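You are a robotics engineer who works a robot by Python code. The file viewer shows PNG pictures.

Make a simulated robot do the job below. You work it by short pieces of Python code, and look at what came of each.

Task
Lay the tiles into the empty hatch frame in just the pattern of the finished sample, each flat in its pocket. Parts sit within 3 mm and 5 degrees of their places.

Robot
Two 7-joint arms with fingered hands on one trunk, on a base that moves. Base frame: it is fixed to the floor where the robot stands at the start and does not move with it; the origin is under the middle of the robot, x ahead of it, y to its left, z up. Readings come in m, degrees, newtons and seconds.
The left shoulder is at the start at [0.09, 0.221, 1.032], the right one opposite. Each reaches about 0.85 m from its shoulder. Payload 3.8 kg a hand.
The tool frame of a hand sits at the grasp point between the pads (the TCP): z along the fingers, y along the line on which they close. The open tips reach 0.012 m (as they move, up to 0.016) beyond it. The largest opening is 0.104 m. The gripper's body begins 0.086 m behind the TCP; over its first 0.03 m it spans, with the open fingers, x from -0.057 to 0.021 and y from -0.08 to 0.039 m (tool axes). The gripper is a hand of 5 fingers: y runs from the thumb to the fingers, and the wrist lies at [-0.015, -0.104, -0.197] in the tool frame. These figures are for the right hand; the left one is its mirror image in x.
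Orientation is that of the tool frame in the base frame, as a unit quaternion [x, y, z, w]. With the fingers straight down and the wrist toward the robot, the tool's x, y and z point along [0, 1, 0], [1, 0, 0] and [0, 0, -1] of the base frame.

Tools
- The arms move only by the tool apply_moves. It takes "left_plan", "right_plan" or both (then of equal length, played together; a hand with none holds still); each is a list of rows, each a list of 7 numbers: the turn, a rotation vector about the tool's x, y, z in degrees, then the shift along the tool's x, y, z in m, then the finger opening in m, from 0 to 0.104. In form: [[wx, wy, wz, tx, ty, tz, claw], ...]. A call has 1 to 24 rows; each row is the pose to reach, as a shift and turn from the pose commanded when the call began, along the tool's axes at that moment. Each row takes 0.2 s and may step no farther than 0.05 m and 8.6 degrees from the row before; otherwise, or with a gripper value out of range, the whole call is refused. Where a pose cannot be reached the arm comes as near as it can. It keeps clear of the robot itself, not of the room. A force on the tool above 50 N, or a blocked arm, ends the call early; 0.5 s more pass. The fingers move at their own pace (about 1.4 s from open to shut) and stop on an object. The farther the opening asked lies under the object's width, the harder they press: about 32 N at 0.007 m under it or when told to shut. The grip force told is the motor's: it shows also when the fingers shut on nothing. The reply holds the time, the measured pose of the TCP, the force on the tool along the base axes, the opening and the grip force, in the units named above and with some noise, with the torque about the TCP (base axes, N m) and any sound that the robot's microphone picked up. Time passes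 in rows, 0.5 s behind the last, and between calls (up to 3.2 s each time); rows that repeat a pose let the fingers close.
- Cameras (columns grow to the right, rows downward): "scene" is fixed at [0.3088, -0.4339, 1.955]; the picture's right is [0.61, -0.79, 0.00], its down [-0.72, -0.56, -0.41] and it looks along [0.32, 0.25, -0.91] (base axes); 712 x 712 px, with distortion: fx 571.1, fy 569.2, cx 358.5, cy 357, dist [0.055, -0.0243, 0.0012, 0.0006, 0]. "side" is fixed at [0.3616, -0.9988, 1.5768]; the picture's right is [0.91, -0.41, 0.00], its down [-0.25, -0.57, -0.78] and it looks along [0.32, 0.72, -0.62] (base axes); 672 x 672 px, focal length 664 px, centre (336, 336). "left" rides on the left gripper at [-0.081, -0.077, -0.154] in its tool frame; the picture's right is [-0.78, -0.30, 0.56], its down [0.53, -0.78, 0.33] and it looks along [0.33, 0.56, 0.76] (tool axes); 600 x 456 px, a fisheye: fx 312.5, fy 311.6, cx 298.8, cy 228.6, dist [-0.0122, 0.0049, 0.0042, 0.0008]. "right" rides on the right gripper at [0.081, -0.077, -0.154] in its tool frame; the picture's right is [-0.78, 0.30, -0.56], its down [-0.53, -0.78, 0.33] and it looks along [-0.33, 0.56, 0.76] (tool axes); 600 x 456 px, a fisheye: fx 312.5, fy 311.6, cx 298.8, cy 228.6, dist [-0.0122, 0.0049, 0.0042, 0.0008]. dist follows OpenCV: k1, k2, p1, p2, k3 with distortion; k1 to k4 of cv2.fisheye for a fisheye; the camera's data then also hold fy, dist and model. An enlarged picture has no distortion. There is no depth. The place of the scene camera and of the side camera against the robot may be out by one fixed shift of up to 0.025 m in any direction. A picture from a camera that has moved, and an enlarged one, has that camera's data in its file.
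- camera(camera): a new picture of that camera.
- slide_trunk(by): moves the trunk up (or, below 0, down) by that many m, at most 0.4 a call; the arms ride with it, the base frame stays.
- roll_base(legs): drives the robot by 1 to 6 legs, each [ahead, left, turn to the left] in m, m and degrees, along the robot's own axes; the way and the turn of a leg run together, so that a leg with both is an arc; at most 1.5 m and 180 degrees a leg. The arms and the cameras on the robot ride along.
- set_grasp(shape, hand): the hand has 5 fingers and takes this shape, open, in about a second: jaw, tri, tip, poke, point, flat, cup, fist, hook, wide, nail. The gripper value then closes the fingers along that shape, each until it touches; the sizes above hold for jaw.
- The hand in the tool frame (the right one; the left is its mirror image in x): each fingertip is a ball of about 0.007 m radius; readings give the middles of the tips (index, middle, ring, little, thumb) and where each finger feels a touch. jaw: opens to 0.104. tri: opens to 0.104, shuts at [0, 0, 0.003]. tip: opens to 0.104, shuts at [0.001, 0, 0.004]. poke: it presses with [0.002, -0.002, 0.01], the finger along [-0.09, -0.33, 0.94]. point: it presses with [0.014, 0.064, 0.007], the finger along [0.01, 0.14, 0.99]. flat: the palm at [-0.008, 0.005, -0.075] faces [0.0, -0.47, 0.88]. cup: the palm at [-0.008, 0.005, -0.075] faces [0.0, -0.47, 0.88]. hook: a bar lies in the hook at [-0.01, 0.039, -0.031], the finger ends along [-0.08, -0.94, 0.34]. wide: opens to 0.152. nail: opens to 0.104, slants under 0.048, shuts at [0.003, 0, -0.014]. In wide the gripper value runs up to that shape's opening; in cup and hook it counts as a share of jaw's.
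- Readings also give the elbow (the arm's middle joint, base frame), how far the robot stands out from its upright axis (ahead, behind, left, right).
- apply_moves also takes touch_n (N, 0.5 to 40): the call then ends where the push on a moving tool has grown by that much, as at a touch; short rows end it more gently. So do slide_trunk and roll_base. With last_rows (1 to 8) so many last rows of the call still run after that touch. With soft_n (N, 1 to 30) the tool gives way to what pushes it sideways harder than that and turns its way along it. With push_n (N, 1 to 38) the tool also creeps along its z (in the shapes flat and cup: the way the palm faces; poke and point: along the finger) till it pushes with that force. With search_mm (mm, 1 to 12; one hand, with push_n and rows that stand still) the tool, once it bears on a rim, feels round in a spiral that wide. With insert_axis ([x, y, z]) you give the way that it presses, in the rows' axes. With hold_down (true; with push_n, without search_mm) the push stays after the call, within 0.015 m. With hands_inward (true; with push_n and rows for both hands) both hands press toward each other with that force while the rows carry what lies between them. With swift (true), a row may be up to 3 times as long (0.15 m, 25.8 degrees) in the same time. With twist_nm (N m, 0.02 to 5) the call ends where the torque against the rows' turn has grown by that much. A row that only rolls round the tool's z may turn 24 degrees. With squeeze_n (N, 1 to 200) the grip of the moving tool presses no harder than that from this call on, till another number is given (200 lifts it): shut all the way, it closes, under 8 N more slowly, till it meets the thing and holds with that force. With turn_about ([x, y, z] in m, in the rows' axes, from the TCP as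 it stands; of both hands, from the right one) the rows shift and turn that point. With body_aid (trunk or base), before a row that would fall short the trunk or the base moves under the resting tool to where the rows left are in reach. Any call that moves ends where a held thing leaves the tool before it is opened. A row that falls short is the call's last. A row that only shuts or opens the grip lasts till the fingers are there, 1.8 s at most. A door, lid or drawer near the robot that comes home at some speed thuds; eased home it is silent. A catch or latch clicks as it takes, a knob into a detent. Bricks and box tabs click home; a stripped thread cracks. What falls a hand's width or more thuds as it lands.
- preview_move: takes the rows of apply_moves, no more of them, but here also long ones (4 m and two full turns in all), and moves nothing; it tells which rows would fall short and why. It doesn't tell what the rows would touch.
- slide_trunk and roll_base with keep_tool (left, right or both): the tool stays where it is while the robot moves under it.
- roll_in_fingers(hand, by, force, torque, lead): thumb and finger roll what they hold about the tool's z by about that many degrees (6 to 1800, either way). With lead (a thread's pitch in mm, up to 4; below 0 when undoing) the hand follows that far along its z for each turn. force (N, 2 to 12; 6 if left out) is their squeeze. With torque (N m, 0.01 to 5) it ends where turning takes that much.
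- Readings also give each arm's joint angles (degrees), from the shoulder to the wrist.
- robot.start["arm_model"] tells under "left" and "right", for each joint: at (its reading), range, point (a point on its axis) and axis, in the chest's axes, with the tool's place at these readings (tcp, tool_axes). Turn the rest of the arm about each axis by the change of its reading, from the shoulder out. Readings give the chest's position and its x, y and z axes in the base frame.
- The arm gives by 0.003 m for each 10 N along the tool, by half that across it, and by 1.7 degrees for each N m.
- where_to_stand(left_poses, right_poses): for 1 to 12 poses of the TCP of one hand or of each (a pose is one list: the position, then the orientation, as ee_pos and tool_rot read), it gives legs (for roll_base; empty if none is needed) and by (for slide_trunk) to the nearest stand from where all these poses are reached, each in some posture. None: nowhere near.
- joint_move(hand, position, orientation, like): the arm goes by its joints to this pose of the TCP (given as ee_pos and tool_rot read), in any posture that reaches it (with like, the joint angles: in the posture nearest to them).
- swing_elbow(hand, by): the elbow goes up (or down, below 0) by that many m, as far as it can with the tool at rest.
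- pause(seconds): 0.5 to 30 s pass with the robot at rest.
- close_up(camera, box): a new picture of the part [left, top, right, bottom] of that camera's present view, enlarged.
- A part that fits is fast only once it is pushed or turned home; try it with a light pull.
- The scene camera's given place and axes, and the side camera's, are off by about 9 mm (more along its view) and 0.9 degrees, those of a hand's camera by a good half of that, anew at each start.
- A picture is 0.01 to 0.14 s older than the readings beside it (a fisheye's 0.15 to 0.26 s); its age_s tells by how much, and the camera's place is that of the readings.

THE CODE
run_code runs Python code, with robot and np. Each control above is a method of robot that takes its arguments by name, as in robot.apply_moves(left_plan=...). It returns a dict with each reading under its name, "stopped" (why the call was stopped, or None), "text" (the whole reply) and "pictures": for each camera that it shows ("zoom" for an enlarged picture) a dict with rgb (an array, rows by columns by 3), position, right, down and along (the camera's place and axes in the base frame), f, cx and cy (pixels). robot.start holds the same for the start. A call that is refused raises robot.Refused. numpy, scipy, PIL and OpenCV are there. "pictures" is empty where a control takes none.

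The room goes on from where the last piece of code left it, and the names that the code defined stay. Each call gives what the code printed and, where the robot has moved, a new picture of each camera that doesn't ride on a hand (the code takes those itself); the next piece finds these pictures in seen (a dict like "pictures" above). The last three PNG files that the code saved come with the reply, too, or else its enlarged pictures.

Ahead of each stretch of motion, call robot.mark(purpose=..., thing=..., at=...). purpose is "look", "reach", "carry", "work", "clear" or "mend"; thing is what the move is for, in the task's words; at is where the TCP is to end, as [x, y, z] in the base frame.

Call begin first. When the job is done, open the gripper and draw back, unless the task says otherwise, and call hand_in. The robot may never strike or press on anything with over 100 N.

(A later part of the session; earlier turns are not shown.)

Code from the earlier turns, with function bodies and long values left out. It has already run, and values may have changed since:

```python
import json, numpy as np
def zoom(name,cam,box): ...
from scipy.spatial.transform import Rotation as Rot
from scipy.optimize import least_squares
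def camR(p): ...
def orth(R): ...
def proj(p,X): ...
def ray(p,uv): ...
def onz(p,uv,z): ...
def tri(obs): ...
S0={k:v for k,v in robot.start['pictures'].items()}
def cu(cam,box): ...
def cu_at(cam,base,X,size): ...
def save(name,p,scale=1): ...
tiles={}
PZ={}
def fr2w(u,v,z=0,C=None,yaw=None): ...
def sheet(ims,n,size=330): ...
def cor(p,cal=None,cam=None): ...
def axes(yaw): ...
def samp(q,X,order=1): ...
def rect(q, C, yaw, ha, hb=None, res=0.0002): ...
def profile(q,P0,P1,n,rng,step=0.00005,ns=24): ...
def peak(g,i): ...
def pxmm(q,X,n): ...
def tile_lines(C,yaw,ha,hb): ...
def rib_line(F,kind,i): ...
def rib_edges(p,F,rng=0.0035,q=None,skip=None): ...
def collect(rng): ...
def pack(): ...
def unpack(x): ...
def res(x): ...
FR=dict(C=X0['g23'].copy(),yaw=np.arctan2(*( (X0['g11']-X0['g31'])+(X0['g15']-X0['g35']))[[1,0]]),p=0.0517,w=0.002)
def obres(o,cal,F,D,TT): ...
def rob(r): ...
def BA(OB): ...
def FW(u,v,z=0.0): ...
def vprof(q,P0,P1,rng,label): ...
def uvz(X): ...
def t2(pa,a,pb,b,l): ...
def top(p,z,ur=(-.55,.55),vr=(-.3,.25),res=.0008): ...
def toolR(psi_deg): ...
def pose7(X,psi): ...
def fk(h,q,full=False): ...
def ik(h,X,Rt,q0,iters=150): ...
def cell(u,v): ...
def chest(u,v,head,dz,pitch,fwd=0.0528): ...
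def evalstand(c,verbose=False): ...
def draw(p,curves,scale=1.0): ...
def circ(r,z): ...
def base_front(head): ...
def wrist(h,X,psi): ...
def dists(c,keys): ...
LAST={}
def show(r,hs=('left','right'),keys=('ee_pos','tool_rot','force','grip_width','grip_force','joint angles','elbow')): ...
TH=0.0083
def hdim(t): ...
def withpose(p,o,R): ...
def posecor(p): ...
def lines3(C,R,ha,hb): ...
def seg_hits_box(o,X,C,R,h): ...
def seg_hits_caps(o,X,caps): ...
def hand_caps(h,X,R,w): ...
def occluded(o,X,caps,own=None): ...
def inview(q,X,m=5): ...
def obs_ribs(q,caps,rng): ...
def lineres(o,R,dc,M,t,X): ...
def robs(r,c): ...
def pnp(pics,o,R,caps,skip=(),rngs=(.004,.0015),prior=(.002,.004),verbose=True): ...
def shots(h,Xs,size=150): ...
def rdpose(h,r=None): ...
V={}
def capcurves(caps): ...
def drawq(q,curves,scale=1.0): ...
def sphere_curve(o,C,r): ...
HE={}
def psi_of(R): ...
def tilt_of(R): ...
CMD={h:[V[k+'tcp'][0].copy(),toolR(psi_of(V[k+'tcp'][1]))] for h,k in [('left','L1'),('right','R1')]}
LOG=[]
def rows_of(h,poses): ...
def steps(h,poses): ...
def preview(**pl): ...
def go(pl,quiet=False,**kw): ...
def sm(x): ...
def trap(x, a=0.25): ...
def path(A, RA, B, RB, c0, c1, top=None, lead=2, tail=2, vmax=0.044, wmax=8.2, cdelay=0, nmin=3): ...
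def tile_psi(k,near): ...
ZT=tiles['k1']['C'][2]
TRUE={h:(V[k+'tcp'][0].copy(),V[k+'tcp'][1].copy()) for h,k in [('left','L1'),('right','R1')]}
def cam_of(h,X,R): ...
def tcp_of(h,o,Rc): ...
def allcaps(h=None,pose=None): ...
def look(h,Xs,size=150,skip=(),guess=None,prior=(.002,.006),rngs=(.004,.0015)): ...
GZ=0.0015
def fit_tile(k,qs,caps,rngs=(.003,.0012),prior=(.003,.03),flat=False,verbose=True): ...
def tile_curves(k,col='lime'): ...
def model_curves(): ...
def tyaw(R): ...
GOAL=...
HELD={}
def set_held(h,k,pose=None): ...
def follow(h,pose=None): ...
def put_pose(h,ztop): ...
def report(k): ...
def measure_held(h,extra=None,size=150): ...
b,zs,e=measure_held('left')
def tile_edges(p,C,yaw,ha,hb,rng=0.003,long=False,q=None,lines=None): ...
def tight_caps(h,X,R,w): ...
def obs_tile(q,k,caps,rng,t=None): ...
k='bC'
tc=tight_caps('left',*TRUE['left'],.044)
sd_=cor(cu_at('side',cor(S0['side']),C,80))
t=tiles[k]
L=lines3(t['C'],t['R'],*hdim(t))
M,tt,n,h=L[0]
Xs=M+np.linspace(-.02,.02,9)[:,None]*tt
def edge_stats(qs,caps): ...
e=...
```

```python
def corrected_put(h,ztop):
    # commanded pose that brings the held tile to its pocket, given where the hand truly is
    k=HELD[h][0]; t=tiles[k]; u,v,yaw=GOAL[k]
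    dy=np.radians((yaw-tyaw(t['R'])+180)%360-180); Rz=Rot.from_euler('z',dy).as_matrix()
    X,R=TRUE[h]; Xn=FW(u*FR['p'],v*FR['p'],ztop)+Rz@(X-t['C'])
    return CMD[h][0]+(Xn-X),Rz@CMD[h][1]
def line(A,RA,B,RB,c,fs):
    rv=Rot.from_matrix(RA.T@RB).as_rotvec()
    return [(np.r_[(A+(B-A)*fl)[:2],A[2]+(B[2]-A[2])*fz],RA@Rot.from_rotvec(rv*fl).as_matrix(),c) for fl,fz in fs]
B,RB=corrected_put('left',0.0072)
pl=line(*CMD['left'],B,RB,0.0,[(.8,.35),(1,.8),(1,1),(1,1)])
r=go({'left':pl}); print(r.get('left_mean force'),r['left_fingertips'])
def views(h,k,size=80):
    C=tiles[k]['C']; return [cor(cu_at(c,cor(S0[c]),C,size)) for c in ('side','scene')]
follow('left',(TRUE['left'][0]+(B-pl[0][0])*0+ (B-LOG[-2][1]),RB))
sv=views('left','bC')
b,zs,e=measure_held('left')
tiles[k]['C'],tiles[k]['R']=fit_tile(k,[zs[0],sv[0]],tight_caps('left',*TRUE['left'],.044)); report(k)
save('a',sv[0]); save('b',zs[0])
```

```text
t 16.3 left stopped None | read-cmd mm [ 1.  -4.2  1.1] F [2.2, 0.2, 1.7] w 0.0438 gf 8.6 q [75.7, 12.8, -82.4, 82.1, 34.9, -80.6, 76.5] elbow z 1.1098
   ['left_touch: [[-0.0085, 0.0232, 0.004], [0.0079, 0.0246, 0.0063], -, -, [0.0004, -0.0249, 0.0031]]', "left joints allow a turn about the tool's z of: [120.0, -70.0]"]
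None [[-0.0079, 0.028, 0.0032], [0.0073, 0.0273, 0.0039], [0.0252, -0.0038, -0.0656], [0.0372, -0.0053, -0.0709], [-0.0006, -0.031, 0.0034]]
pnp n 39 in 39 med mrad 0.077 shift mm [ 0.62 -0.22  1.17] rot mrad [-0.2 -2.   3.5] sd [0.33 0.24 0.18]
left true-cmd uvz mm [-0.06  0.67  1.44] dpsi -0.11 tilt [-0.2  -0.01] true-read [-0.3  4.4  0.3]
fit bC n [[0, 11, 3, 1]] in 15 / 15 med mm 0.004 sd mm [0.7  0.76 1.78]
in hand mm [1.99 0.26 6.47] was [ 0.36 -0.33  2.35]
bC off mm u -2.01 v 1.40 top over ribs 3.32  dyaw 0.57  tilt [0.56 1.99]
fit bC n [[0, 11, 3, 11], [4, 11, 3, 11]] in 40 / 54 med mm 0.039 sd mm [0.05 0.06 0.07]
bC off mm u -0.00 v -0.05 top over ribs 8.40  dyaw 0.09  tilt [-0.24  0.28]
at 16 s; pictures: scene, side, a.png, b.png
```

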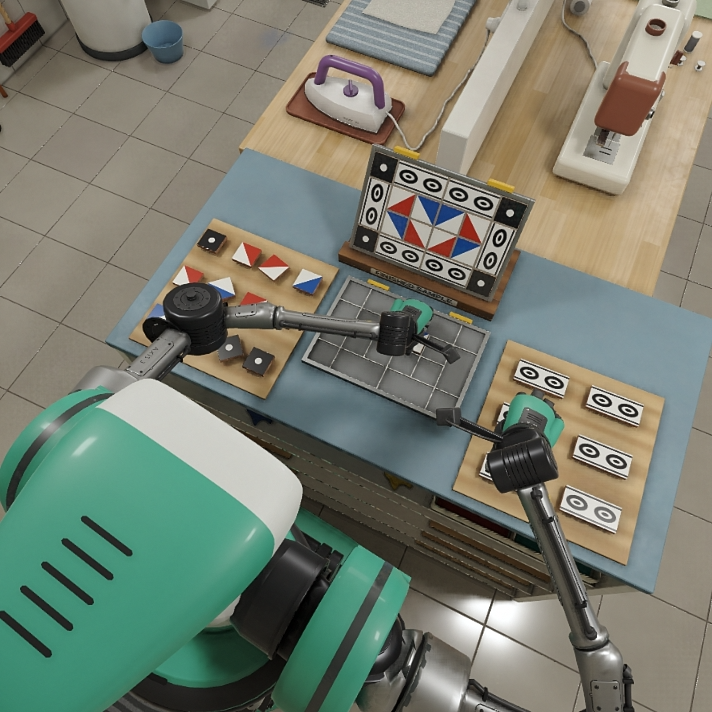

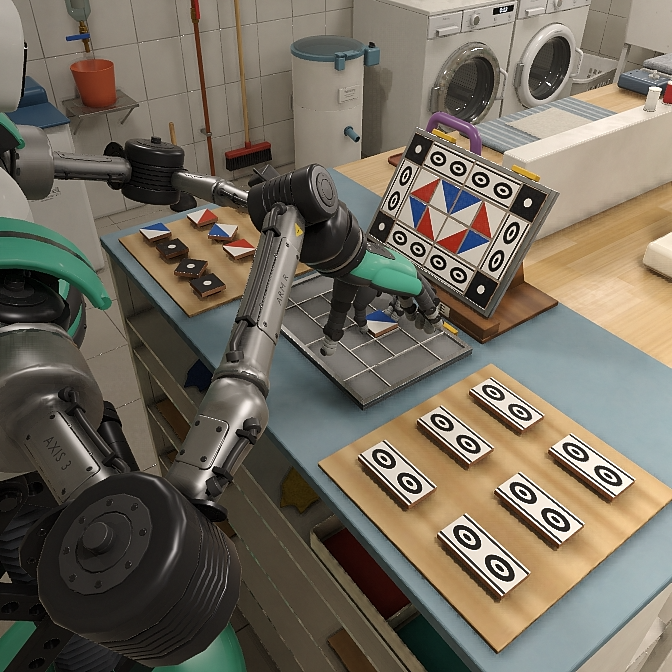

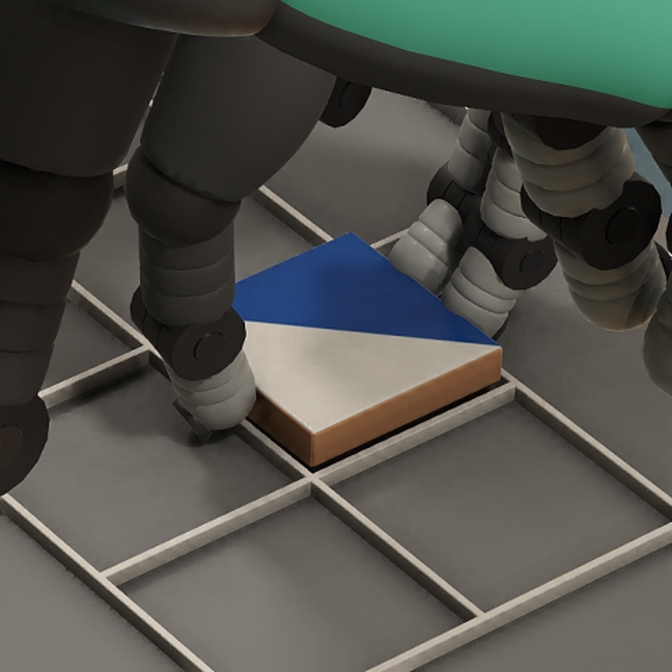

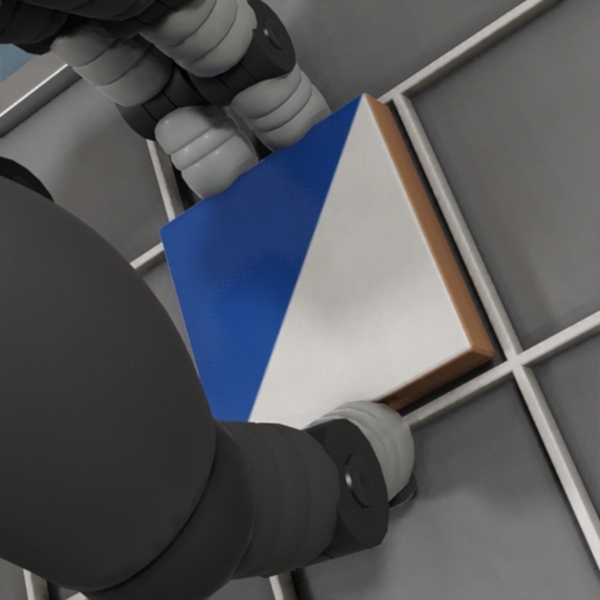

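```python
def arm_caps(h):
    c0=np.array(LAST['chest position'])+[0.0005,0.0037,0]; Rc=orth(np.array(LAST['chest axes']).T)
    X,R,P,Ax=fk(h,LAST[h+'_joint angles'],True); P=c0+P@Rc.T; X,R=CMD[h]; o,_=cam_of(h,X,R); m=1 if h=='right' else -1
    return [(P[1],P[3],.065),(P[3],P[3]+.001,.085),(P[3],P[5],.045),(P[5]-Rc@Ax[5]*.03,P[5]+Rc@Ax[5]*.03,.05),(X+R@np.array([0,-.08,-.165]),o,.014),(o-R@HE[h][1][:,2]*.012,o-R@HE[h][1][:,2]*.014,.024)]
def fixed_caps(h=None,pose=None): return allcaps(h,pose)+arm_caps('left')+arm_caps('right')
def held_ok(h,X,pose,long):
    p=(X-pose[0])@pose[1]; s=p[:,0]*(1 if h=='right' else -1); y=p[:,1]
    thumb=(y<-.02)&(s<.009); far=(s<-.02)&(y<(0.003 if not long else 1))&((y<.02)|(s<-.03)); fing=(y>.02)&(np.abs(np.abs(s)-.0085)<.0055)
    return ~(thumb|far|fing)
def fit_tile(k,views_,rngs=(.003,.0012),pri=None,verbose=True):
    # views_: (picture, capsules, filter or None, widening of the edges); pri: sd of xy, z, tilt
    t=tiles[k]; C0,R0=t['C'].copy(),t['R'].copy(); ha,hb=hdim(t); x=np.zeros(6); tt=dict(t); pri=pri or (.003,.003,.03)
    for rng in rngs:
        ob=[]
        for q,caps,flt,wd in views_:
            o=obs_tile(q,k,caps,rng,tt)
            if o and flt is not None:
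                ok=flt(o['X']); o={kk:(v[ok] if kk!='k' else v) for kk,v in o.items()} if ok.any() else None
            if o: ob.append((q,o,wd))
        if not ob: print('fit',k,'nothing seen'); return C0,R0
        def f(x,c):
            C=C0+x[:3]; R=Rot.from_rotvec(x[3:]).as_matrix()@R0; r=[]
            for q,o,wd in ob:
                L=lines3(C,R,ha+wd,hb+wd); M=np.array([L[j][0] for j in o['j']]); t_=np.array([L[j][1] for j in o['j']])
                r.append(robs(lineres(q['position'],camR(q),o['dc'],M,t_,o['X'])*np.linalg.norm(o['X']-q['position'],axis=1)/.0002,c))
            return np.r_[np.concatenate(r),x[:2]/pri[0],x[2]/pri[1],x[3:5]/pri[2],x[5]/.05]
        for c in (5,1.5,.6): s=least_squares(f,x,x_scale=.001,args=(c,)); x=s.x
        tt['C']=C0+x[:3]; tt['R']=Rot.from_rotvec(x[3:]).as_matrix()@R0
    r=f(x,1e3)[:-6]*.2; sd=np.sqrt(np.diag(np.linalg.inv(s.jac.T@s.jac)))
    if verbose: print('fit',k,[(q['cam'],np.bincount(o['j'],minlength=4).tolist()) for q,o,_ in ob],'in',int((np.abs(r)<.2).sum()),'/',len(r),'med mm',round(np.median(np.abs(r)),3),'sd mm',(sd[:3]*1e3).round(2))
    return tt['C'],tt['R']
WD=0.00016
def fixed_views(k,h=None,size=None):
    C=tiles[k]['C']; caps=fixed_caps(h,TRUE[h]) if h else fixed_caps(); out=[]
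    ha,hb=hdim(tiles[k]); e1,e2=tiles[k]['R'].T[:2]
    test=np.array([C+e1*ha*a+e2*hb*b for a in (-1,-.5,0,.5,1) for b in (-1,0,1)])
    for c in ('side','scene'):
        q=cor(S0[c])
        if (~occluded(q['position'],test,caps,k)).sum()>=3: out.append((cor(cu_at(c,q,C,size or (112 if tiles[k]['long'] else 80))),caps,None,0.0))
    return out
def measure_held(h,extra=None,size=150,rngs=(.003,.0012)):
    k=HELD[h][0]; follow(h); X,R=CMD[h]; C=tiles[k]['C']; lg=tiles[k]['long']
    if extra is None:
        m=-1 if h=='left' else 1
        cand=[X+R@np.array([m*a,b_,0.012]) for a,b_ in [(.06,.05),(.07,-.04),(0.0,.09),(.12,.02),(0,-.08),(-.05,-.06)]]
        extra=[P for P in cand if abs(uvz(P)[0])<.18 and abs(uvz(P)[1])<.13]
    b,zs=look(h,[C+(R[:,0]*(.012 if h=='right' else -.012) if lg else 0)]+list(extra),size if not lg else 190,skip=(k,))
    follow(h,TRUE[h]); own=(zs[0],[],lambda X_:held_ok(h,X_,TRUE[h],lg),WD)
    C1,R1=fit_tile(k,[own],rngs,pri=(.003,.0008,.01)); keep=tiles[k]['C'],tiles[k]['R']
    tiles[k]['C'],tiles[k]['R']=C1,R1; report(k)
    fv=fixed_views(k,h)
    if fv: tiles[k]['C'],tiles[k]['R']=fit_tile(k,[own]+fv,(.0015,.001),pri=(.001,.001,.01))
    old=HELD[h][1]; set_held(h,k); print('in hand mm',(HELD[h][1]*1e3).round(2),'was',(old*1e3).round(2))
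    e=report(k); return b,zs,fv,e
set_held('left','bC')
b,zs,fv,e=measure_held('left')
SEAT=TH-0.0035
def seated(k):
    u,v,yaw=GOAL[k]; t=tiles[k]; t['C']=FW(u*FR['p'],v*FR['p'],SEAT); t['R']=Rot.from_euler('z',FR['yaw']+np.radians(yaw)).as_matrix(); t['state']='laying'
def check_seat(h,k):
    seated(k); lg=tiles[k]['long']; bq=robot.camera(camera=h)['pictures'][h]; bq['cam']=h
    X,R=CMD[h]; m=-1 if h=='left' else 1
    cand=[X+R@np.array([m*a,b_,0.01]) for a,b_ in [(.06,.05),(.07,-.04),(0.0,.09),(.12,.02),(0,-.08),(-.05,-.06)]]
    extra=[P for P in cand if abs(uvz(P)[0])<.18 and abs(uvz(P)[1])<.13]
    b,zs=look(h,[tiles[k]['C']+(R[:,0]*m*.012 if lg else 0)]+extra,150 if not lg else 190,skip=(k,))
    o=zs[0]['position']; zt=TRUE[h][0][2]-.002
    own=(zs[0],[],lambda X_:held_ok(h,o+(X_-o)*((zt-o[2])/(X_[:,2]-o[2]))[:,None],TRUE[h],lg) if False else held_ok(h,X_,TRUE[h],lg),WD)
    fv=fixed_views(k,h)
    tiles[k]['C'],tiles[k]['R']=fit_tile(k,[own]+fv,(.003,.0012),pri=(.002,.002,.03)); e=report(k)
    return b,zs,fv,e
robot.mark(purpose='clear',thing='blue and white tile',at=CMD['left'][0].round(3).tolist())
r=go({'left':[(*CMD['left'],0.056)]}); print(r['left_fingertips'])
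b,zs,fv,e=check_seat('left','bC')
save('a',sheet([drawq(zs[0],tile_curves('bC'))]+[drawq(v[0],tile_curves('bC')) for v in fv],3,600))
```

```text
pnp n 36 in 36 med mrad 0.077 shift mm [ 0.73 -0.24  1.16] rot mrad [-0.8 -1.9  3.7] sd [0.33 0.25 0.18]
left true-cmd uvz mm [-0.05  0.67  1.41] dpsi -0.1 tilt [-0.21 -0.05] true-read [-0.3  4.4  0.3]
fit bC [('left', [5, 11, 3, 5])] in 22 / 24 med mm 0.022 sd mm [0.22 0.29 0.52]
bC off mm u -0.23 v 0.35 top over ribs 8.03  dyaw -0.22  tilt [-0.39  0.11]
fit bC [('left', [5, 11, 3, 5]), ('side', [0, 9, 3, 0])] in 32 / 36 med mm 0.02 sd mm [0.12 0.13 0.19]
in hand mm [ 0.23 -0.79  1.72] was [-0.   -1.18  1.38]
bC off mm u -0.24 v 0.34 top over ribs 8.02  dyaw -0.27  tilt [-0.52 -0.12]
t 17.8 left stopped None | read-cmd mm [-1.2 -3.7 -0.5] F [0.4, -0.2, 0.0] w 0.056 gf 0.1 q [75.6, 12.8, -82.4, 82.0, 35.0, -80.6, 76.5] elbow z 1.1098
   ["left joints allow a turn about the tool's z of: [120.0, -70.0]"]
[[-0.0094, 0.0345, 0.0039], [0.0082, 0.0348, 0.0038], [0.0242, -0.0074, -0.0577], [0.0372, -0.009, -0.0641], [-0.0002, -0.0364, 0.003]]
pnp n 36 in 36 med mrad 0.084 shift mm [-0.5   0.1  -0.23] rot mrad [-1.6 -0.4  3.3] sd [0.32 0.25 0.18]
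left true-cmd uvz mm [-0.51 -0.68 -0.18] dpsi -0.08 tilt [-0.15 -0.12] true-read [0.4 4.1 0.3]
fit bC [('left', [5, 11, 3, 5]), ('side', [0, 11, 5, 0])] in 40 / 40 med mm 0.019 sd mm [0.11 0.13 0.17]
bC off mm u -0.45 v -0.74 top over ribs 4.44  dyaw -0.11  tilt [-0.32  0.18]
at 18 s; pictures: scene, side, a.png
```

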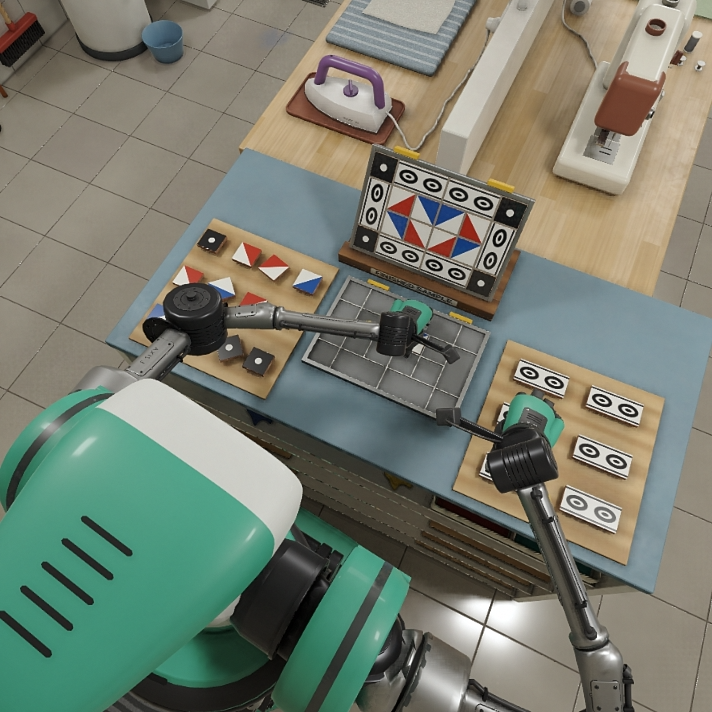

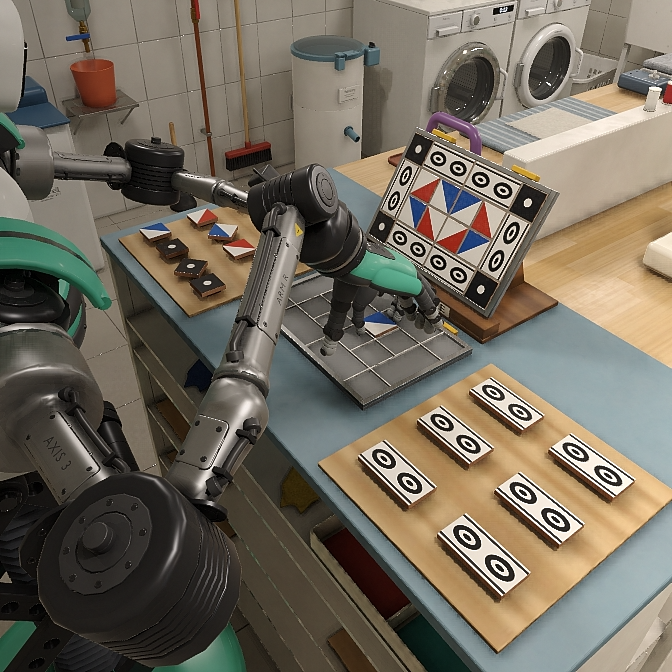

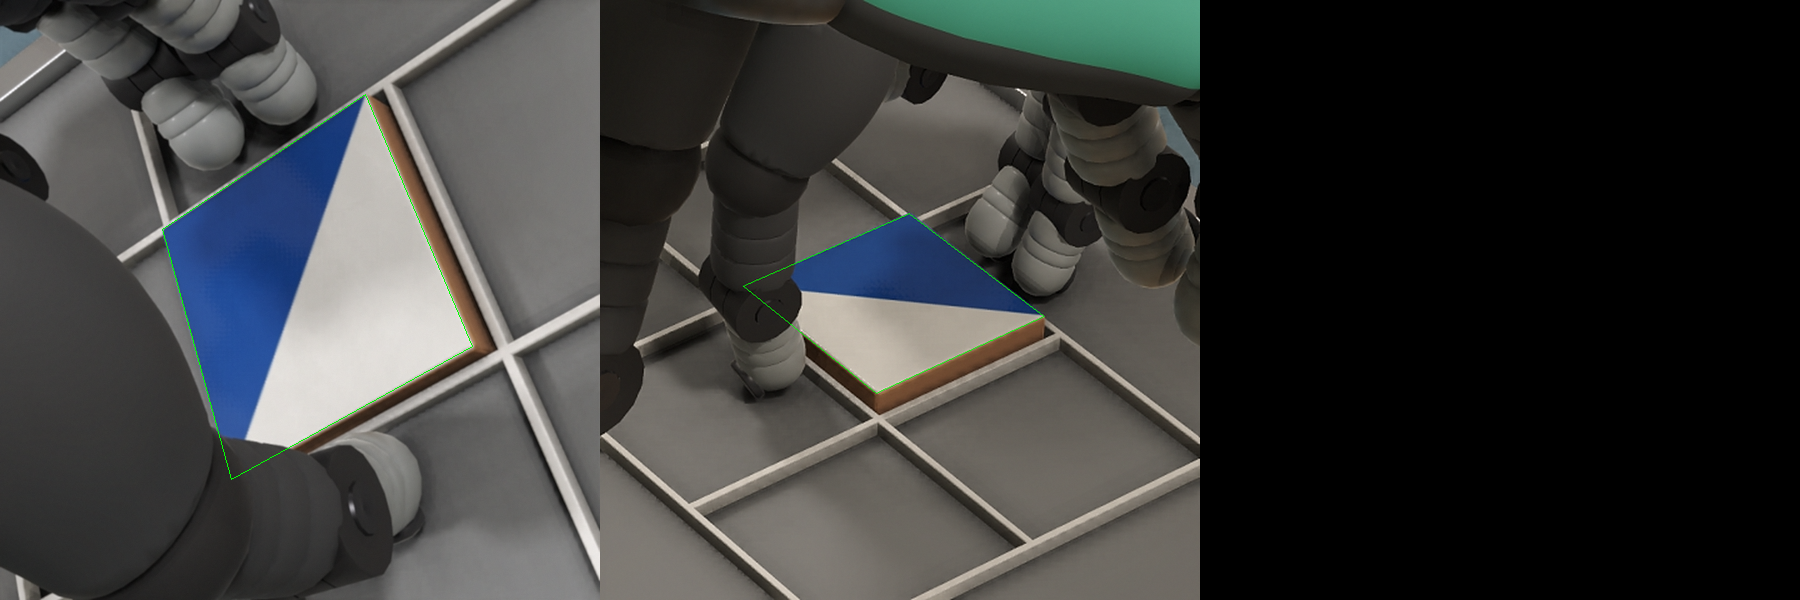

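```python
def settle_tile(k):
    # once the hand has gone, measure a laid tile from the fixed cameras
    fv=fixed_views(k)
    if fv:
        t=tiles[k]; t['R']=Rot.from_euler('z',FR['yaw']+np.radians(tyaw(t['R']))).as_matrix()
        t['C'],t['R']=fit_tile(k,fv,(.002,.001),pri=(.002,.002,.03)); report(k)
    return fv
NAME={'r':'red and white tile','b':'blue and white tile','k':'black corner tile','L':'long border tile'}
def pick(h,k,psi,op=0.060,top=None,dx=0.0,lead=1,do=True):
    R=toolR(tile_psi(k,psi)); B=tiles[k]['C']+[0,0,GZ]+R[:,0]*dx
    pl=path(*CMD[h],B,R,op,op,top=top or ZT+0.05,lead=lead,tail=2)+[(B,R,op),(B,R,0.0)]
    pv=preview(**{h:pl}).split('\n')[0]; print(k,len(pl),np.round(steps(h,pl),3),pv)
    if not do or not pv.startswith('every row is in reach'): return pl
    robot.mark(purpose='reach',thing=NAME[k[0]],at=B.round(3).tolist())
    r=go({h:pl},squeeze_n=8); return r
def after_pick(h,k,size=150):
    X,R=CMD[h]; near=sorted([kk for kk,t in tiles.items() if t['state']=='tray' and kk!=k],key=lambda kk:np.linalg.norm(tiles[kk]['C']-(X+R[:,0]*(.08 if h=='right' else -.08))))[:3]
    lg=tiles[k]['long']
    b,zs=look(h,[tiles[k]['C']+(R[:,0]*(.012 if h=='right' else -.012) if lg else 0)]+[tiles[kk]['C'] for kk in near],190 if lg else size,skip=(k,),prior=(.001,.004),rngs=(.003,.0012))
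    old=tiles[k]['C'].copy(),tyaw(tiles[k]['R'])
    tiles[k]['C'],tiles[k]['R']=fit_tile(k,[(zs[0],[],lambda X_:held_ok(h,X_,TRUE[h],lg),WD)],pri=(.002,.0003,.01))
    set_held(h,k); print('tile moved mm',((tiles[k]['C']-old[0])*1e3).round(2),round(tyaw(tiles[k]['R'])-old[1],2),'in hand',(HELD[h][1]*1e3).round(2))
    return b,zs
tiles['bC']['state']='laid'
r=pick('left','rA',0)
b,zs=after_pick('left','rA'); fv=settle_tile('bC')
save('a',sheet([drawq(zs[0],tile_curves('rA'))]+[drawq(v[0],tile_curves('bC')) for v in fv],3,500))
```

```text
rA 17 [0.043 0.001] every row is in reach
t 22.7 left stopped None | read-cmd mm [-1.2 -4.5 -1.8] F [0.0, -0.2, 1.0] w 0.0434 gf 7.7 q [68.4, 71.4, -73.7, 97.2, 57.3, -51.7, 40.5] elbow z 1.1525
   ['left_touch: [[-0.0099, 0.0226, 0.0038], [0.0088, 0.0241, 0.0042], -, -, [0.0008, -0.0247, 0.0028]]', "left joints allow a turn about the tool's z of: [110.0, -140.0]"]
pnp n 147 in 123 med mrad 0.31 shift mm [-0.74 -0.03 -0.13] rot mrad [-2.3  1.3  3.2] sd [0.16 0.16 0.05]
left true-cmd uvz mm [-0.23 -1.16 -0.29] dpsi -0.09 tilt [-0.08 -0.2 ] true-read [-0.   4.5  1.5]
fit rA [('left', [5, 3, 5, 11])] in 21 / 24 med mm 0.03 sd mm [0.22 0.18 0.28]
tile moved mm [-1.06 -0.16 -0.19] -0.28 in hand [-0.17  0.1   1.39]
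fit bC [('side', [6, 11, 11, 0]), ('scene', [11, 11, 11, 11])] in 72 / 72 med mm 0.029 sd mm [0.07 0.06 0.1 ]
bC off mm u -0.05 v -1.02 top over ribs 4.99  dyaw -0.16  tilt [-0.   -0.16]
at 23 s; pictures: scene, side, a.png
```

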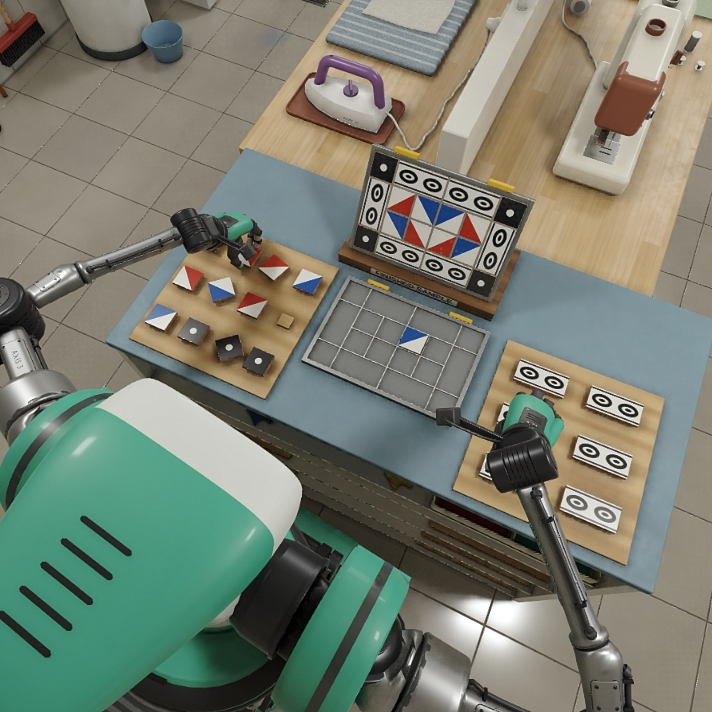

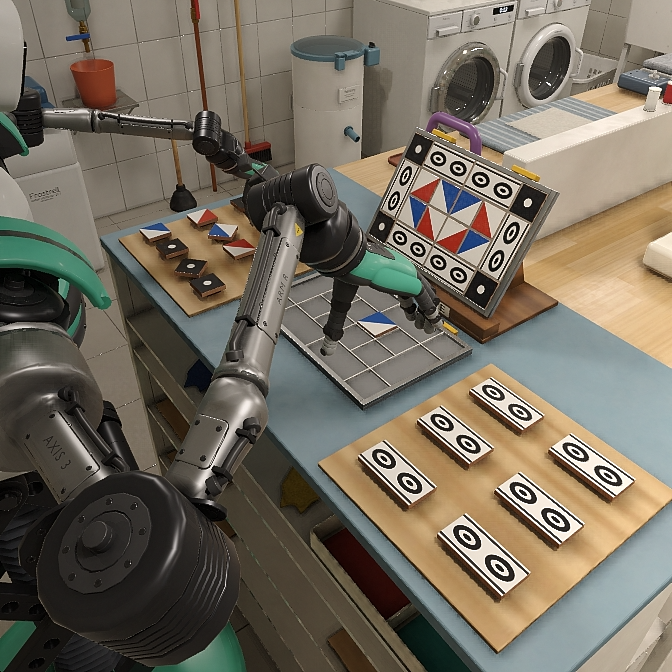

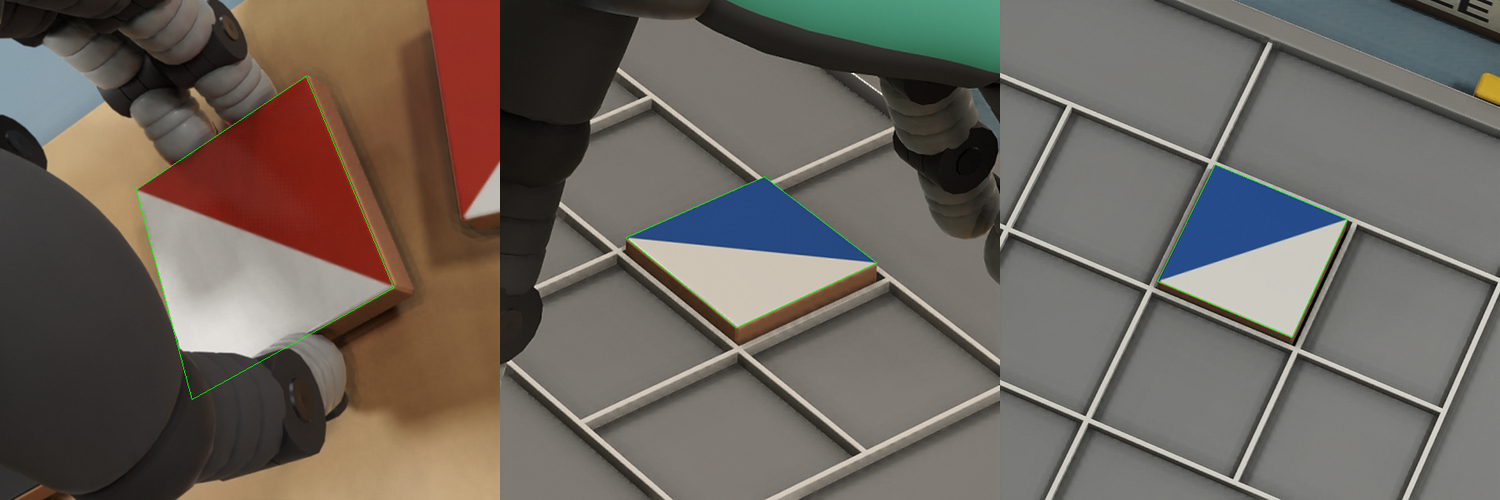

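```python
WD=0.0001
BIAS={'left':np.zeros(3),'right':np.zeros(3)}
def carry(h,zhover,top=None,do=True):
    k=HELD[h][0]; B,RB=put_pose(h,zhover); B=B-BIAS[h]
    pl=path(*CMD[h],B,RB,0.0,0.0,top=top or ZT+0.045,lead=1,tail=2)+[(B,RB,0.0)]
    pv=preview(**{h:pl}).split('\n')[0]; print(k,len(pl),np.round(steps(h,pl),3),'psi',round(psi_of(RB),1),pv)
    if not do or not pv.startswith('every row is in reach'): return pl
    robot.mark(purpose='carry',thing=NAME[k[0]],at=(B-[0,0,.003]).round(3).tolist())
    r=go({h:pl}); follow(h); return r
r=carry('left',0.012)
b,zs,fv,e=measure_held('left')
save('a',sheet([drawq(zs[0],model_curves())]+[drawq(v[0],tile_curves('rA')) for v in fv],3,600))
```

```text
rA 18 [0.027 7.805] psi -89.8 every row is in reach
t 26.6 left stopped None | read-cmd mm [-1.2 -4.2 -0.4] F [-0.2, 0.2, -0.9] w 0.0437 gf 8.3 q [73.0, 31.5, -71.2, 72.8, 98.7, -65.6, -51.7] elbow z 1.1094
   ['left_touch: [[-0.0086, 0.023, 0.0049], [0.0094, 0.0221, 0.0044], -, -, [-0.0005, -0.0249, 0.003]]', "left joints allow a turn about the tool's z of: [50.0, -200.0]"]
pnp n 86 in 85 med mrad 0.134 shift mm [-0.48  0.67 -0.53] rot mrad [ 3.3 -4.1 -4.8] sd [0.18 0.13 0.16]
left true-cmd uvz mm [-0.03 -0.14 -0.07] dpsi 0.18 tilt [ 0.36 -0.02] true-read [1.  4.2 0.3]
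fit rA [('left', [5, 3, 5, 11])] in 20 / 24 med mm 0.028 sd mm [0.3  0.22 0.54]
rA off mm u -0.52 v -0.34 top over ribs 11.41  dyaw 0.91  tilt [0.08 1.24]
fit rA [('left', [5, 4, 4, 11]), ('scene', [1, 3, 0, 11])] in 24 / 39 med mm 0.093 sd mm [0.14 0.09 0.2 ]
in hand mm [-0.55 -0.62  1.59] was [-0.17  0.1   1.39]
rA off mm u -0.73 v -0.53 top over ribs 11.74  dyaw 1.01  tilt [0.23 1.37]
at 27 s; pictures: scene, side, a.png
```

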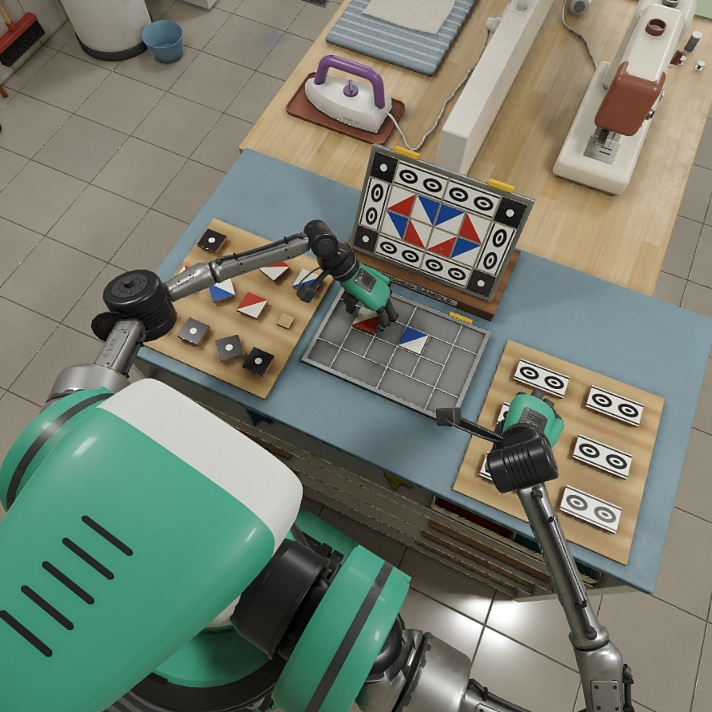

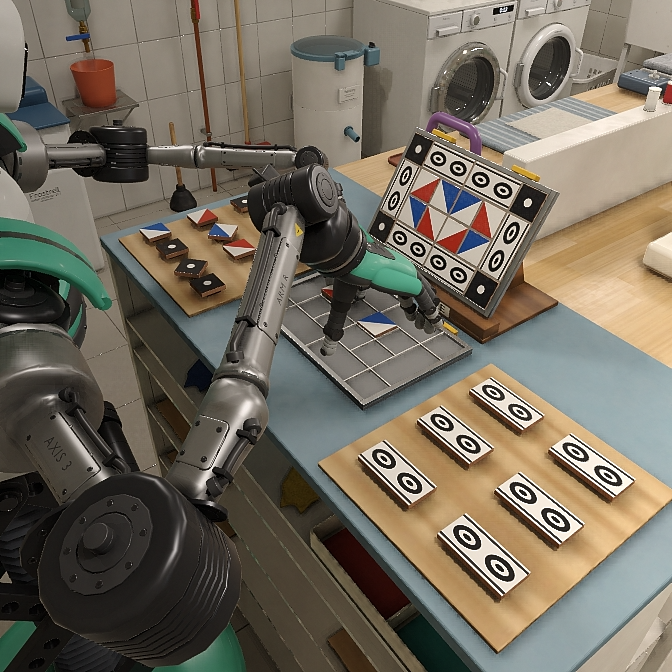

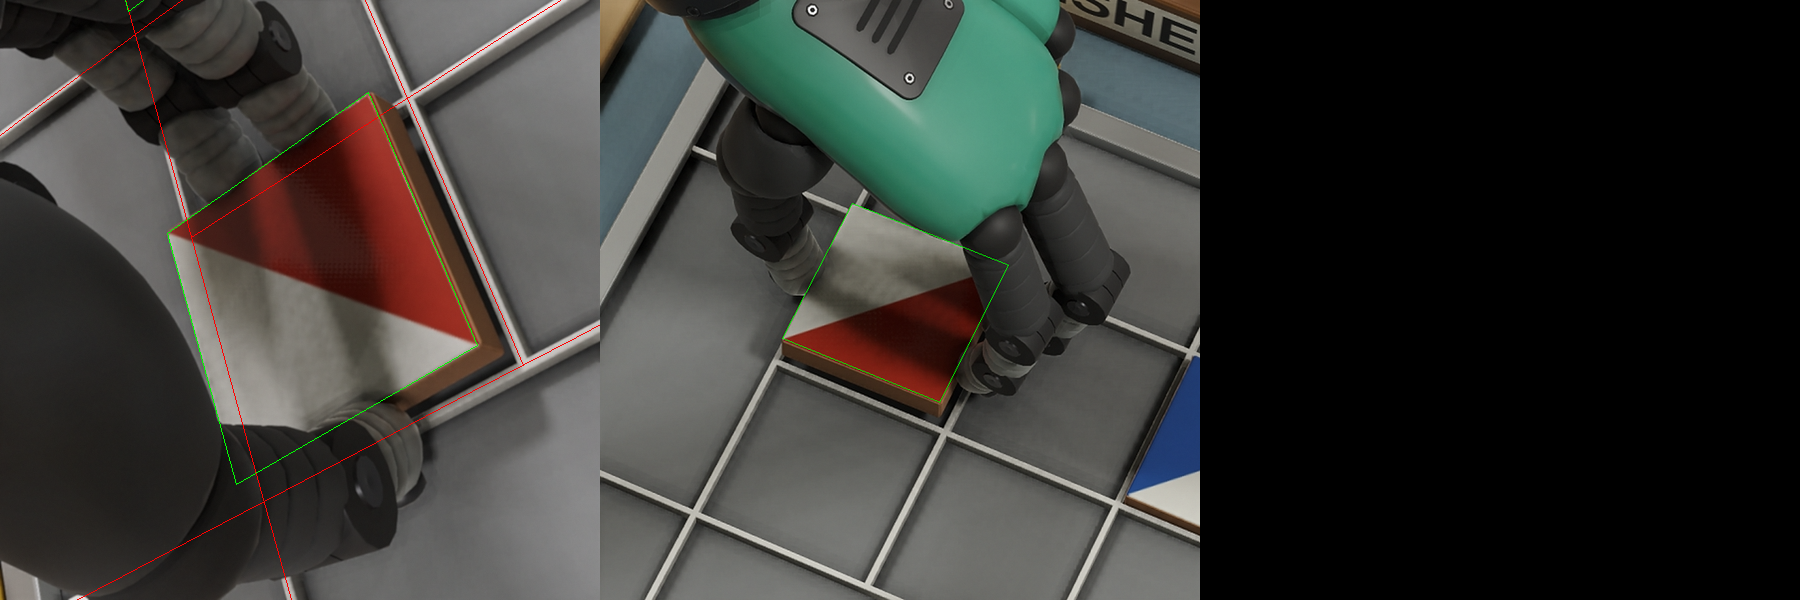

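```python
def lines_t(t,C,R,wd=0.0):
    ha,hb=hdim(t); L=lines3(C,R,ha+wd,hb+wd)
    if t.get('diag'): L=L+[(C,(R[:,0]+R[:,1])/2**.5,(R[:,0]-R[:,1])/2**.5,ha*1.3)]
    return L
for k_,t in tiles.items(): t['diag']=k_[0] in 'rb'
def tile_edges(p,C,yaw,ha,hb,rng=0.003,long=False,q=None,lines=None):
    out=[]
    for j,(M,t,n,h) in enumerate(lines):
        hh=h-0.002
        if long and j<2: hh=0.6*h
        segs=np.linspace(-hh,hh,int(round(2*hh/0.004))+1)
        sig=max(0.00012,0.0008/pxmm(q,M,n))/0.00005
        for a,b in zip(segs[:-1],segs[1:]):
            s,pr=profile(q,M+a*t,M+b*t,n,(-rng,rng),ns=14)
            if s is None: continue
            d=gaussian_filter1d(pr,sig,axis=0,order=1,mode='nearest')
            g=(np.maximum(-d[:,2],0) if long else np.linalg.norm(d,axis=1))*sig*2.5
            thr=max(8,0.11*pr.max(1).mean())
            pk=[i for i in range(1,len(g)-1) if g[i]>=g[i-1] and g[i]>g[i+1] and g[i]>max(thr,0.35*g.max())]
            if long and j in(2,3): pk=[i for i in pk if s[i]>-0.0018]
            if not pk: continue
            i=pk[0]
            i=max([j_ for j_ in pk if s[j_]-s[i]<0.0005 or j==4],key=lambda j_:g[j_])
            off=np.interp(peak(g,i),np.arange(len(s)),s)
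            out.append((j,proj(q,M+(a+b)/2*t+off*n)[0],off))
    return out
def obs_tile(q,k,caps,rng,t=None,wd=0.0):
    t=t or tiles[k]; ha,hb=hdim(t); L=lines_t(t,t['C'],t['R'],wd)
    e=tile_edges(None,None,None,ha,hb,rng,t['long'],q=q,lines=L)
    if not e: return None
    j=np.array([a[0] for a in e]); uv=np.array([a[1] for a in e]); d=ray(q,uv); n=t['R'][:,2]
    X=q['position']+d*(((t['C']-q['position'])@n)/(d@n))[:,None]
    tt=np.array([L[i][1] for i in j])
    ok=~(occluded(q['position'],X+tt*.0015,caps,k)|occluded(q['position'],X-tt*.0015,caps,k))
    if not ok.any(): return None
    return dict(k=k,j=j[ok],dc=d[ok]@camR(q),M=np.array([L[i][0] for i in j])[ok],t=tt[ok],X=X[ok])
def held_ok(h,X,pose,long):
    p=(X-pose[0])@pose[1]; s=p[:,0]*(1 if h=='right' else -1); y=p[:,1]
    thumb=(y<-.012)&(s<.009); far=(s<-.019)&(y<(0.003 if not long else 1))&((y<.02)|(s<-.03)); fing=(y>.02)&(np.abs(np.abs(s)-.0085)<.0055)
    return ~(thumb|far|fing)
DBG={}
def fit_tile(k,views_,rngs=(.003,.0012),pri=None,verbose=True):
    t=tiles[k]; C0,R0=t['C'].copy(),t['R'].copy(); x=np.zeros(6); tt=dict(t); pri=pri or (.003,.003,.03)
    for rng in rngs:
        ob=[]
        for q,caps,flt,wd in views_:
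            o=obs_tile(q,k,caps,rng,tt)
            if o and flt is not None:
                ok=flt(o['X']); o={kk:(v[ok] if kk!='k' else v) for kk,v in o.items()} if ok.any() else None
            if o: ob.append((q,o,wd))
        if not ob: print('fit',k,'nothing seen'); return C0,R0
        def f(x,c):
            C=C0+x[:3]; R=Rot.from_rotvec(x[3:]).as_matrix()@R0; r=[]
            for q,o,wd in ob:
                L=lines_t(t,C,R,wd); M=np.array([L[j][0] for j in o['j']]); t_=np.array([L[j][1] for j in o['j']])
                r.append(robs(lineres(q['position'],camR(q),o['dc'],M,t_,o['X'])*np.linalg.norm(o['X']-q['position'],axis=1)/.0002,c))
            return np.r_[np.concatenate(r),x[:2]/pri[0],x[2]/pri[1],x[3:5]/pri[2],x[5]/.05]
        for c in (5,1.5,.6): s=least_squares(f,x,x_scale=.001,args=(c,)); x=s.x
        tt['C']=C0+x[:3]; tt['R']=Rot.from_rotvec(x[3:]).as_matrix()@R0
    r=f(x,1e3)[:-6]*.2; sd=np.sqrt(np.diag(np.linalg.inv(s.jac.T@s.jac))); DBG['ob']=ob; DBG['r']=r
    if verbose: print('fit',k,[(q['cam'],np.bincount(o['j'],minlength=4).tolist()) for q,o,_ in ob],'in',int((np.abs(r)<.2).sum()),'/',len(r),'med mm',round(np.median(np.abs(r)),3),'sd mm',(sd[:3]*1e3).round(2))
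    return tt['C'],tt['R']
def dbg():
    i=0
    for q,o,_ in DBG['ob']:
        r=DBG['r'][i:i+len(o['j'])]; i+=len(o['j'])
        print(q['cam'],{int(j):r[o['j']==j].round(2).tolist() for j in set(o['j'])})
k='rA'; own=(zs[0],[],lambda X_:held_ok('left',X_,TRUE['left'],False),WD)
tiles[k]['C'],tiles[k]['R']=fit_tile(k,[own],(.0015,.001),pri=(.003,.0008,.02)); report(k); dbg()
tiles[k]['C'],tiles[k]['R']=fit_tile(k,[own]+fv,(.0015,.001),pri=(.003,.0008,.02)); report(k); dbg()
save('a',np.hstack([drawq(zs[0],tile_curves(k),2)[150:1050,250:1100],drawq(fv[0][0],tile_curves(k),2.6)[480:1380,480:1330]]))
```

```text
fit rA [('left', [5, 3, 5, 11, 14])] in 33 / 38 med mm 0.036 sd mm [0.37 0.24 0.65]
rA off mm u -0.51 v -0.43 top over ribs 11.52  dyaw 0.97  tilt [0.16 1.36]
left {0: [0.36, 0.12, -0.14, 0.14, 0.04], 1: [0.1, 0.09, 0.08], 2: [0.01, 0.01, 0.02, 0.02, 0.02], 3: [0.36, 0.36, 0.36, 0.0, -0.0, 0.0, 0.01, 0.04, 0.08, -0.27, 0.12], 4: [-0.06, -0.06, -0.04, -0.02, -0.03, -0.02, -0.04, -0.03, -0.04, -0.02, -0.01, -0.0, -0.01, -0.03]}
fit rA [('left', [5, 3, 5, 11, 14]), ('scene', [1, 3, 0, 11, 10])] in 51 / 63 med mm 0.066 sd mm [0.11 0.06 0.15]
rA off mm u -0.81 v -0.77 top over ribs 11.96  dyaw 1.04  tilt [0.54 0.94]
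left {0: [0.2, -0.03, -0.23, 0.08, 0.0], 1: [-0.02, -0.02, -0.02], 2: [-0.04, -0.03, -0.01, -0.0, 0.01], 3: [0.57, 0.57, 0.58, 0.22, 0.23, 0.23, 0.25, 0.28, 0.32, -0.02, 0.37], 4: [-0.01, -0.0, 0.0, 0.02, 0.0, 0.0, -0.01, -0.02, -0.03, -0.01, -0.02, -0.01, -0.02, -0.05]}
scene {0: [-0.02], 1: [-0.09, -0.08, -0.05], 3: [-0.1, -0.11, -0.12, -0.12, -0.11, -0.1, -0.09, -0.09, -0.08, -0.07, 0.38], 4: [0.03, 0.04, 0.05, 0.06, 0.07, 0.08, 0.08, 0.08, 0.08, 0.09]}
at 27 s; pictures: a.png
```

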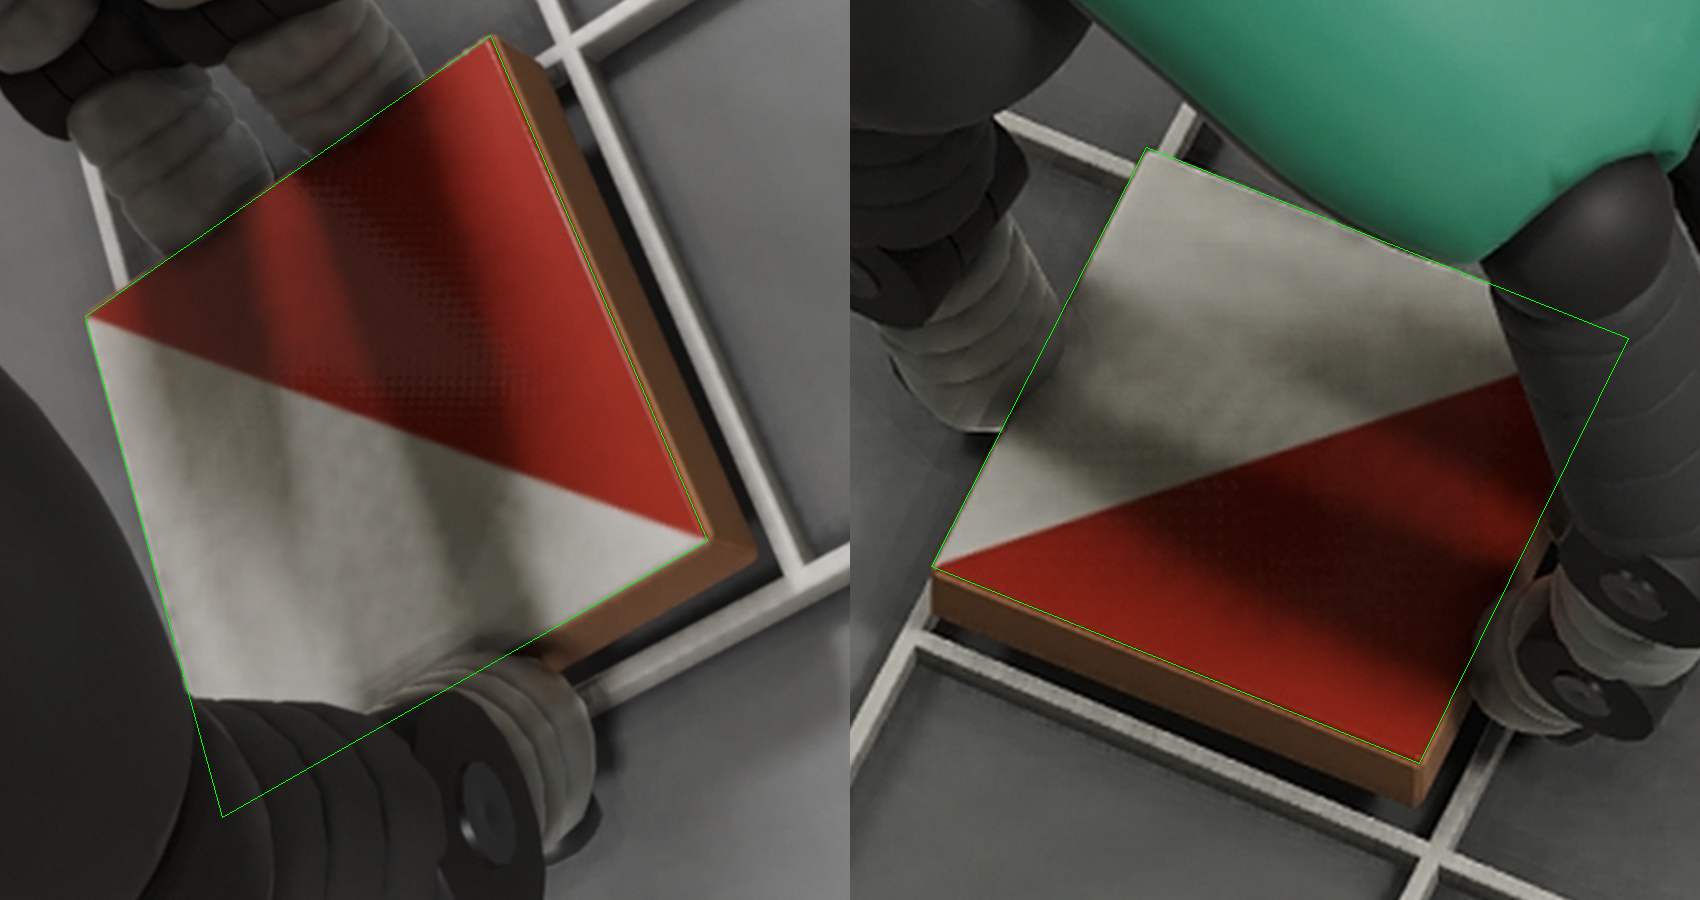

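```python
def put(h,ztop,op=0.056):
    k=HELD[h][0]; B,RB=corrected_put(h,ztop)
    print('correction uvz mm',((uvz(B)-uvz(CMD[h][0]))*1e3).round(2),round(psi_of(RB)-psi_of(CMD[h][1]),2))
    pl=line(*CMD[h],B,RB,0.0,[(1,.7),(1,1)])+[(B,RB,op)]
    robot.mark(purpose='carry',thing=NAME[k[0]],at=B.round(3).tolist())
    r=go({h:pl}); del HELD[h]
    b,zs,fv,e=check_seat(h,k); tiles[k]['state']='laid'
    save('a',sheet([drawq(zs[0],tile_curves(k))]+[drawq(v[0],tile_curves(k)) for v in fv],3,600))
    return b,zs,fv,e
set_held('left','rA')
b,zs,fv,e=put('left',0.0096)
```

```text
correction uvz mm [ 0.82  0.76 -2.36] -1.04
t 28.5 left stopped None | read-cmd mm [-0.9 -4.2  0.2] F [0.1, -0.3, -0.3] w 0.0553 gf 0.0 q [73.0, 30.7, -71.2, 71.6, 99.0, -66.5, -53.3] elbow z 1.1064
   ["left joints allow a turn about the tool's z of: [50.0, -200.0]"]
pnp n 92 in 89 med mrad 0.135 shift mm [-0.67  0.21  0.19] rot mrad [ 2.2  0.2 -1.3] sd [0.19 0.14 0.18]
left true-cmd uvz mm [-0.01 -0.88  0.23] dpsi -0.02 tilt [ 0.12 -0.09] true-read [0. 4. 0.]
fit rA [('left', [5, 3, 4, 11, 14]), ('scene', [4, 8, 0, 11, 11])] in 57 / 71 med mm 0.048 sd mm [0.08 0.05 0.12]
rA off mm u 0.05 v 0.38 top over ribs 4.87  dyaw 0.39  tilt [-0.3   0.69]
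at 28 s; pictures: scene, side, a.png
```

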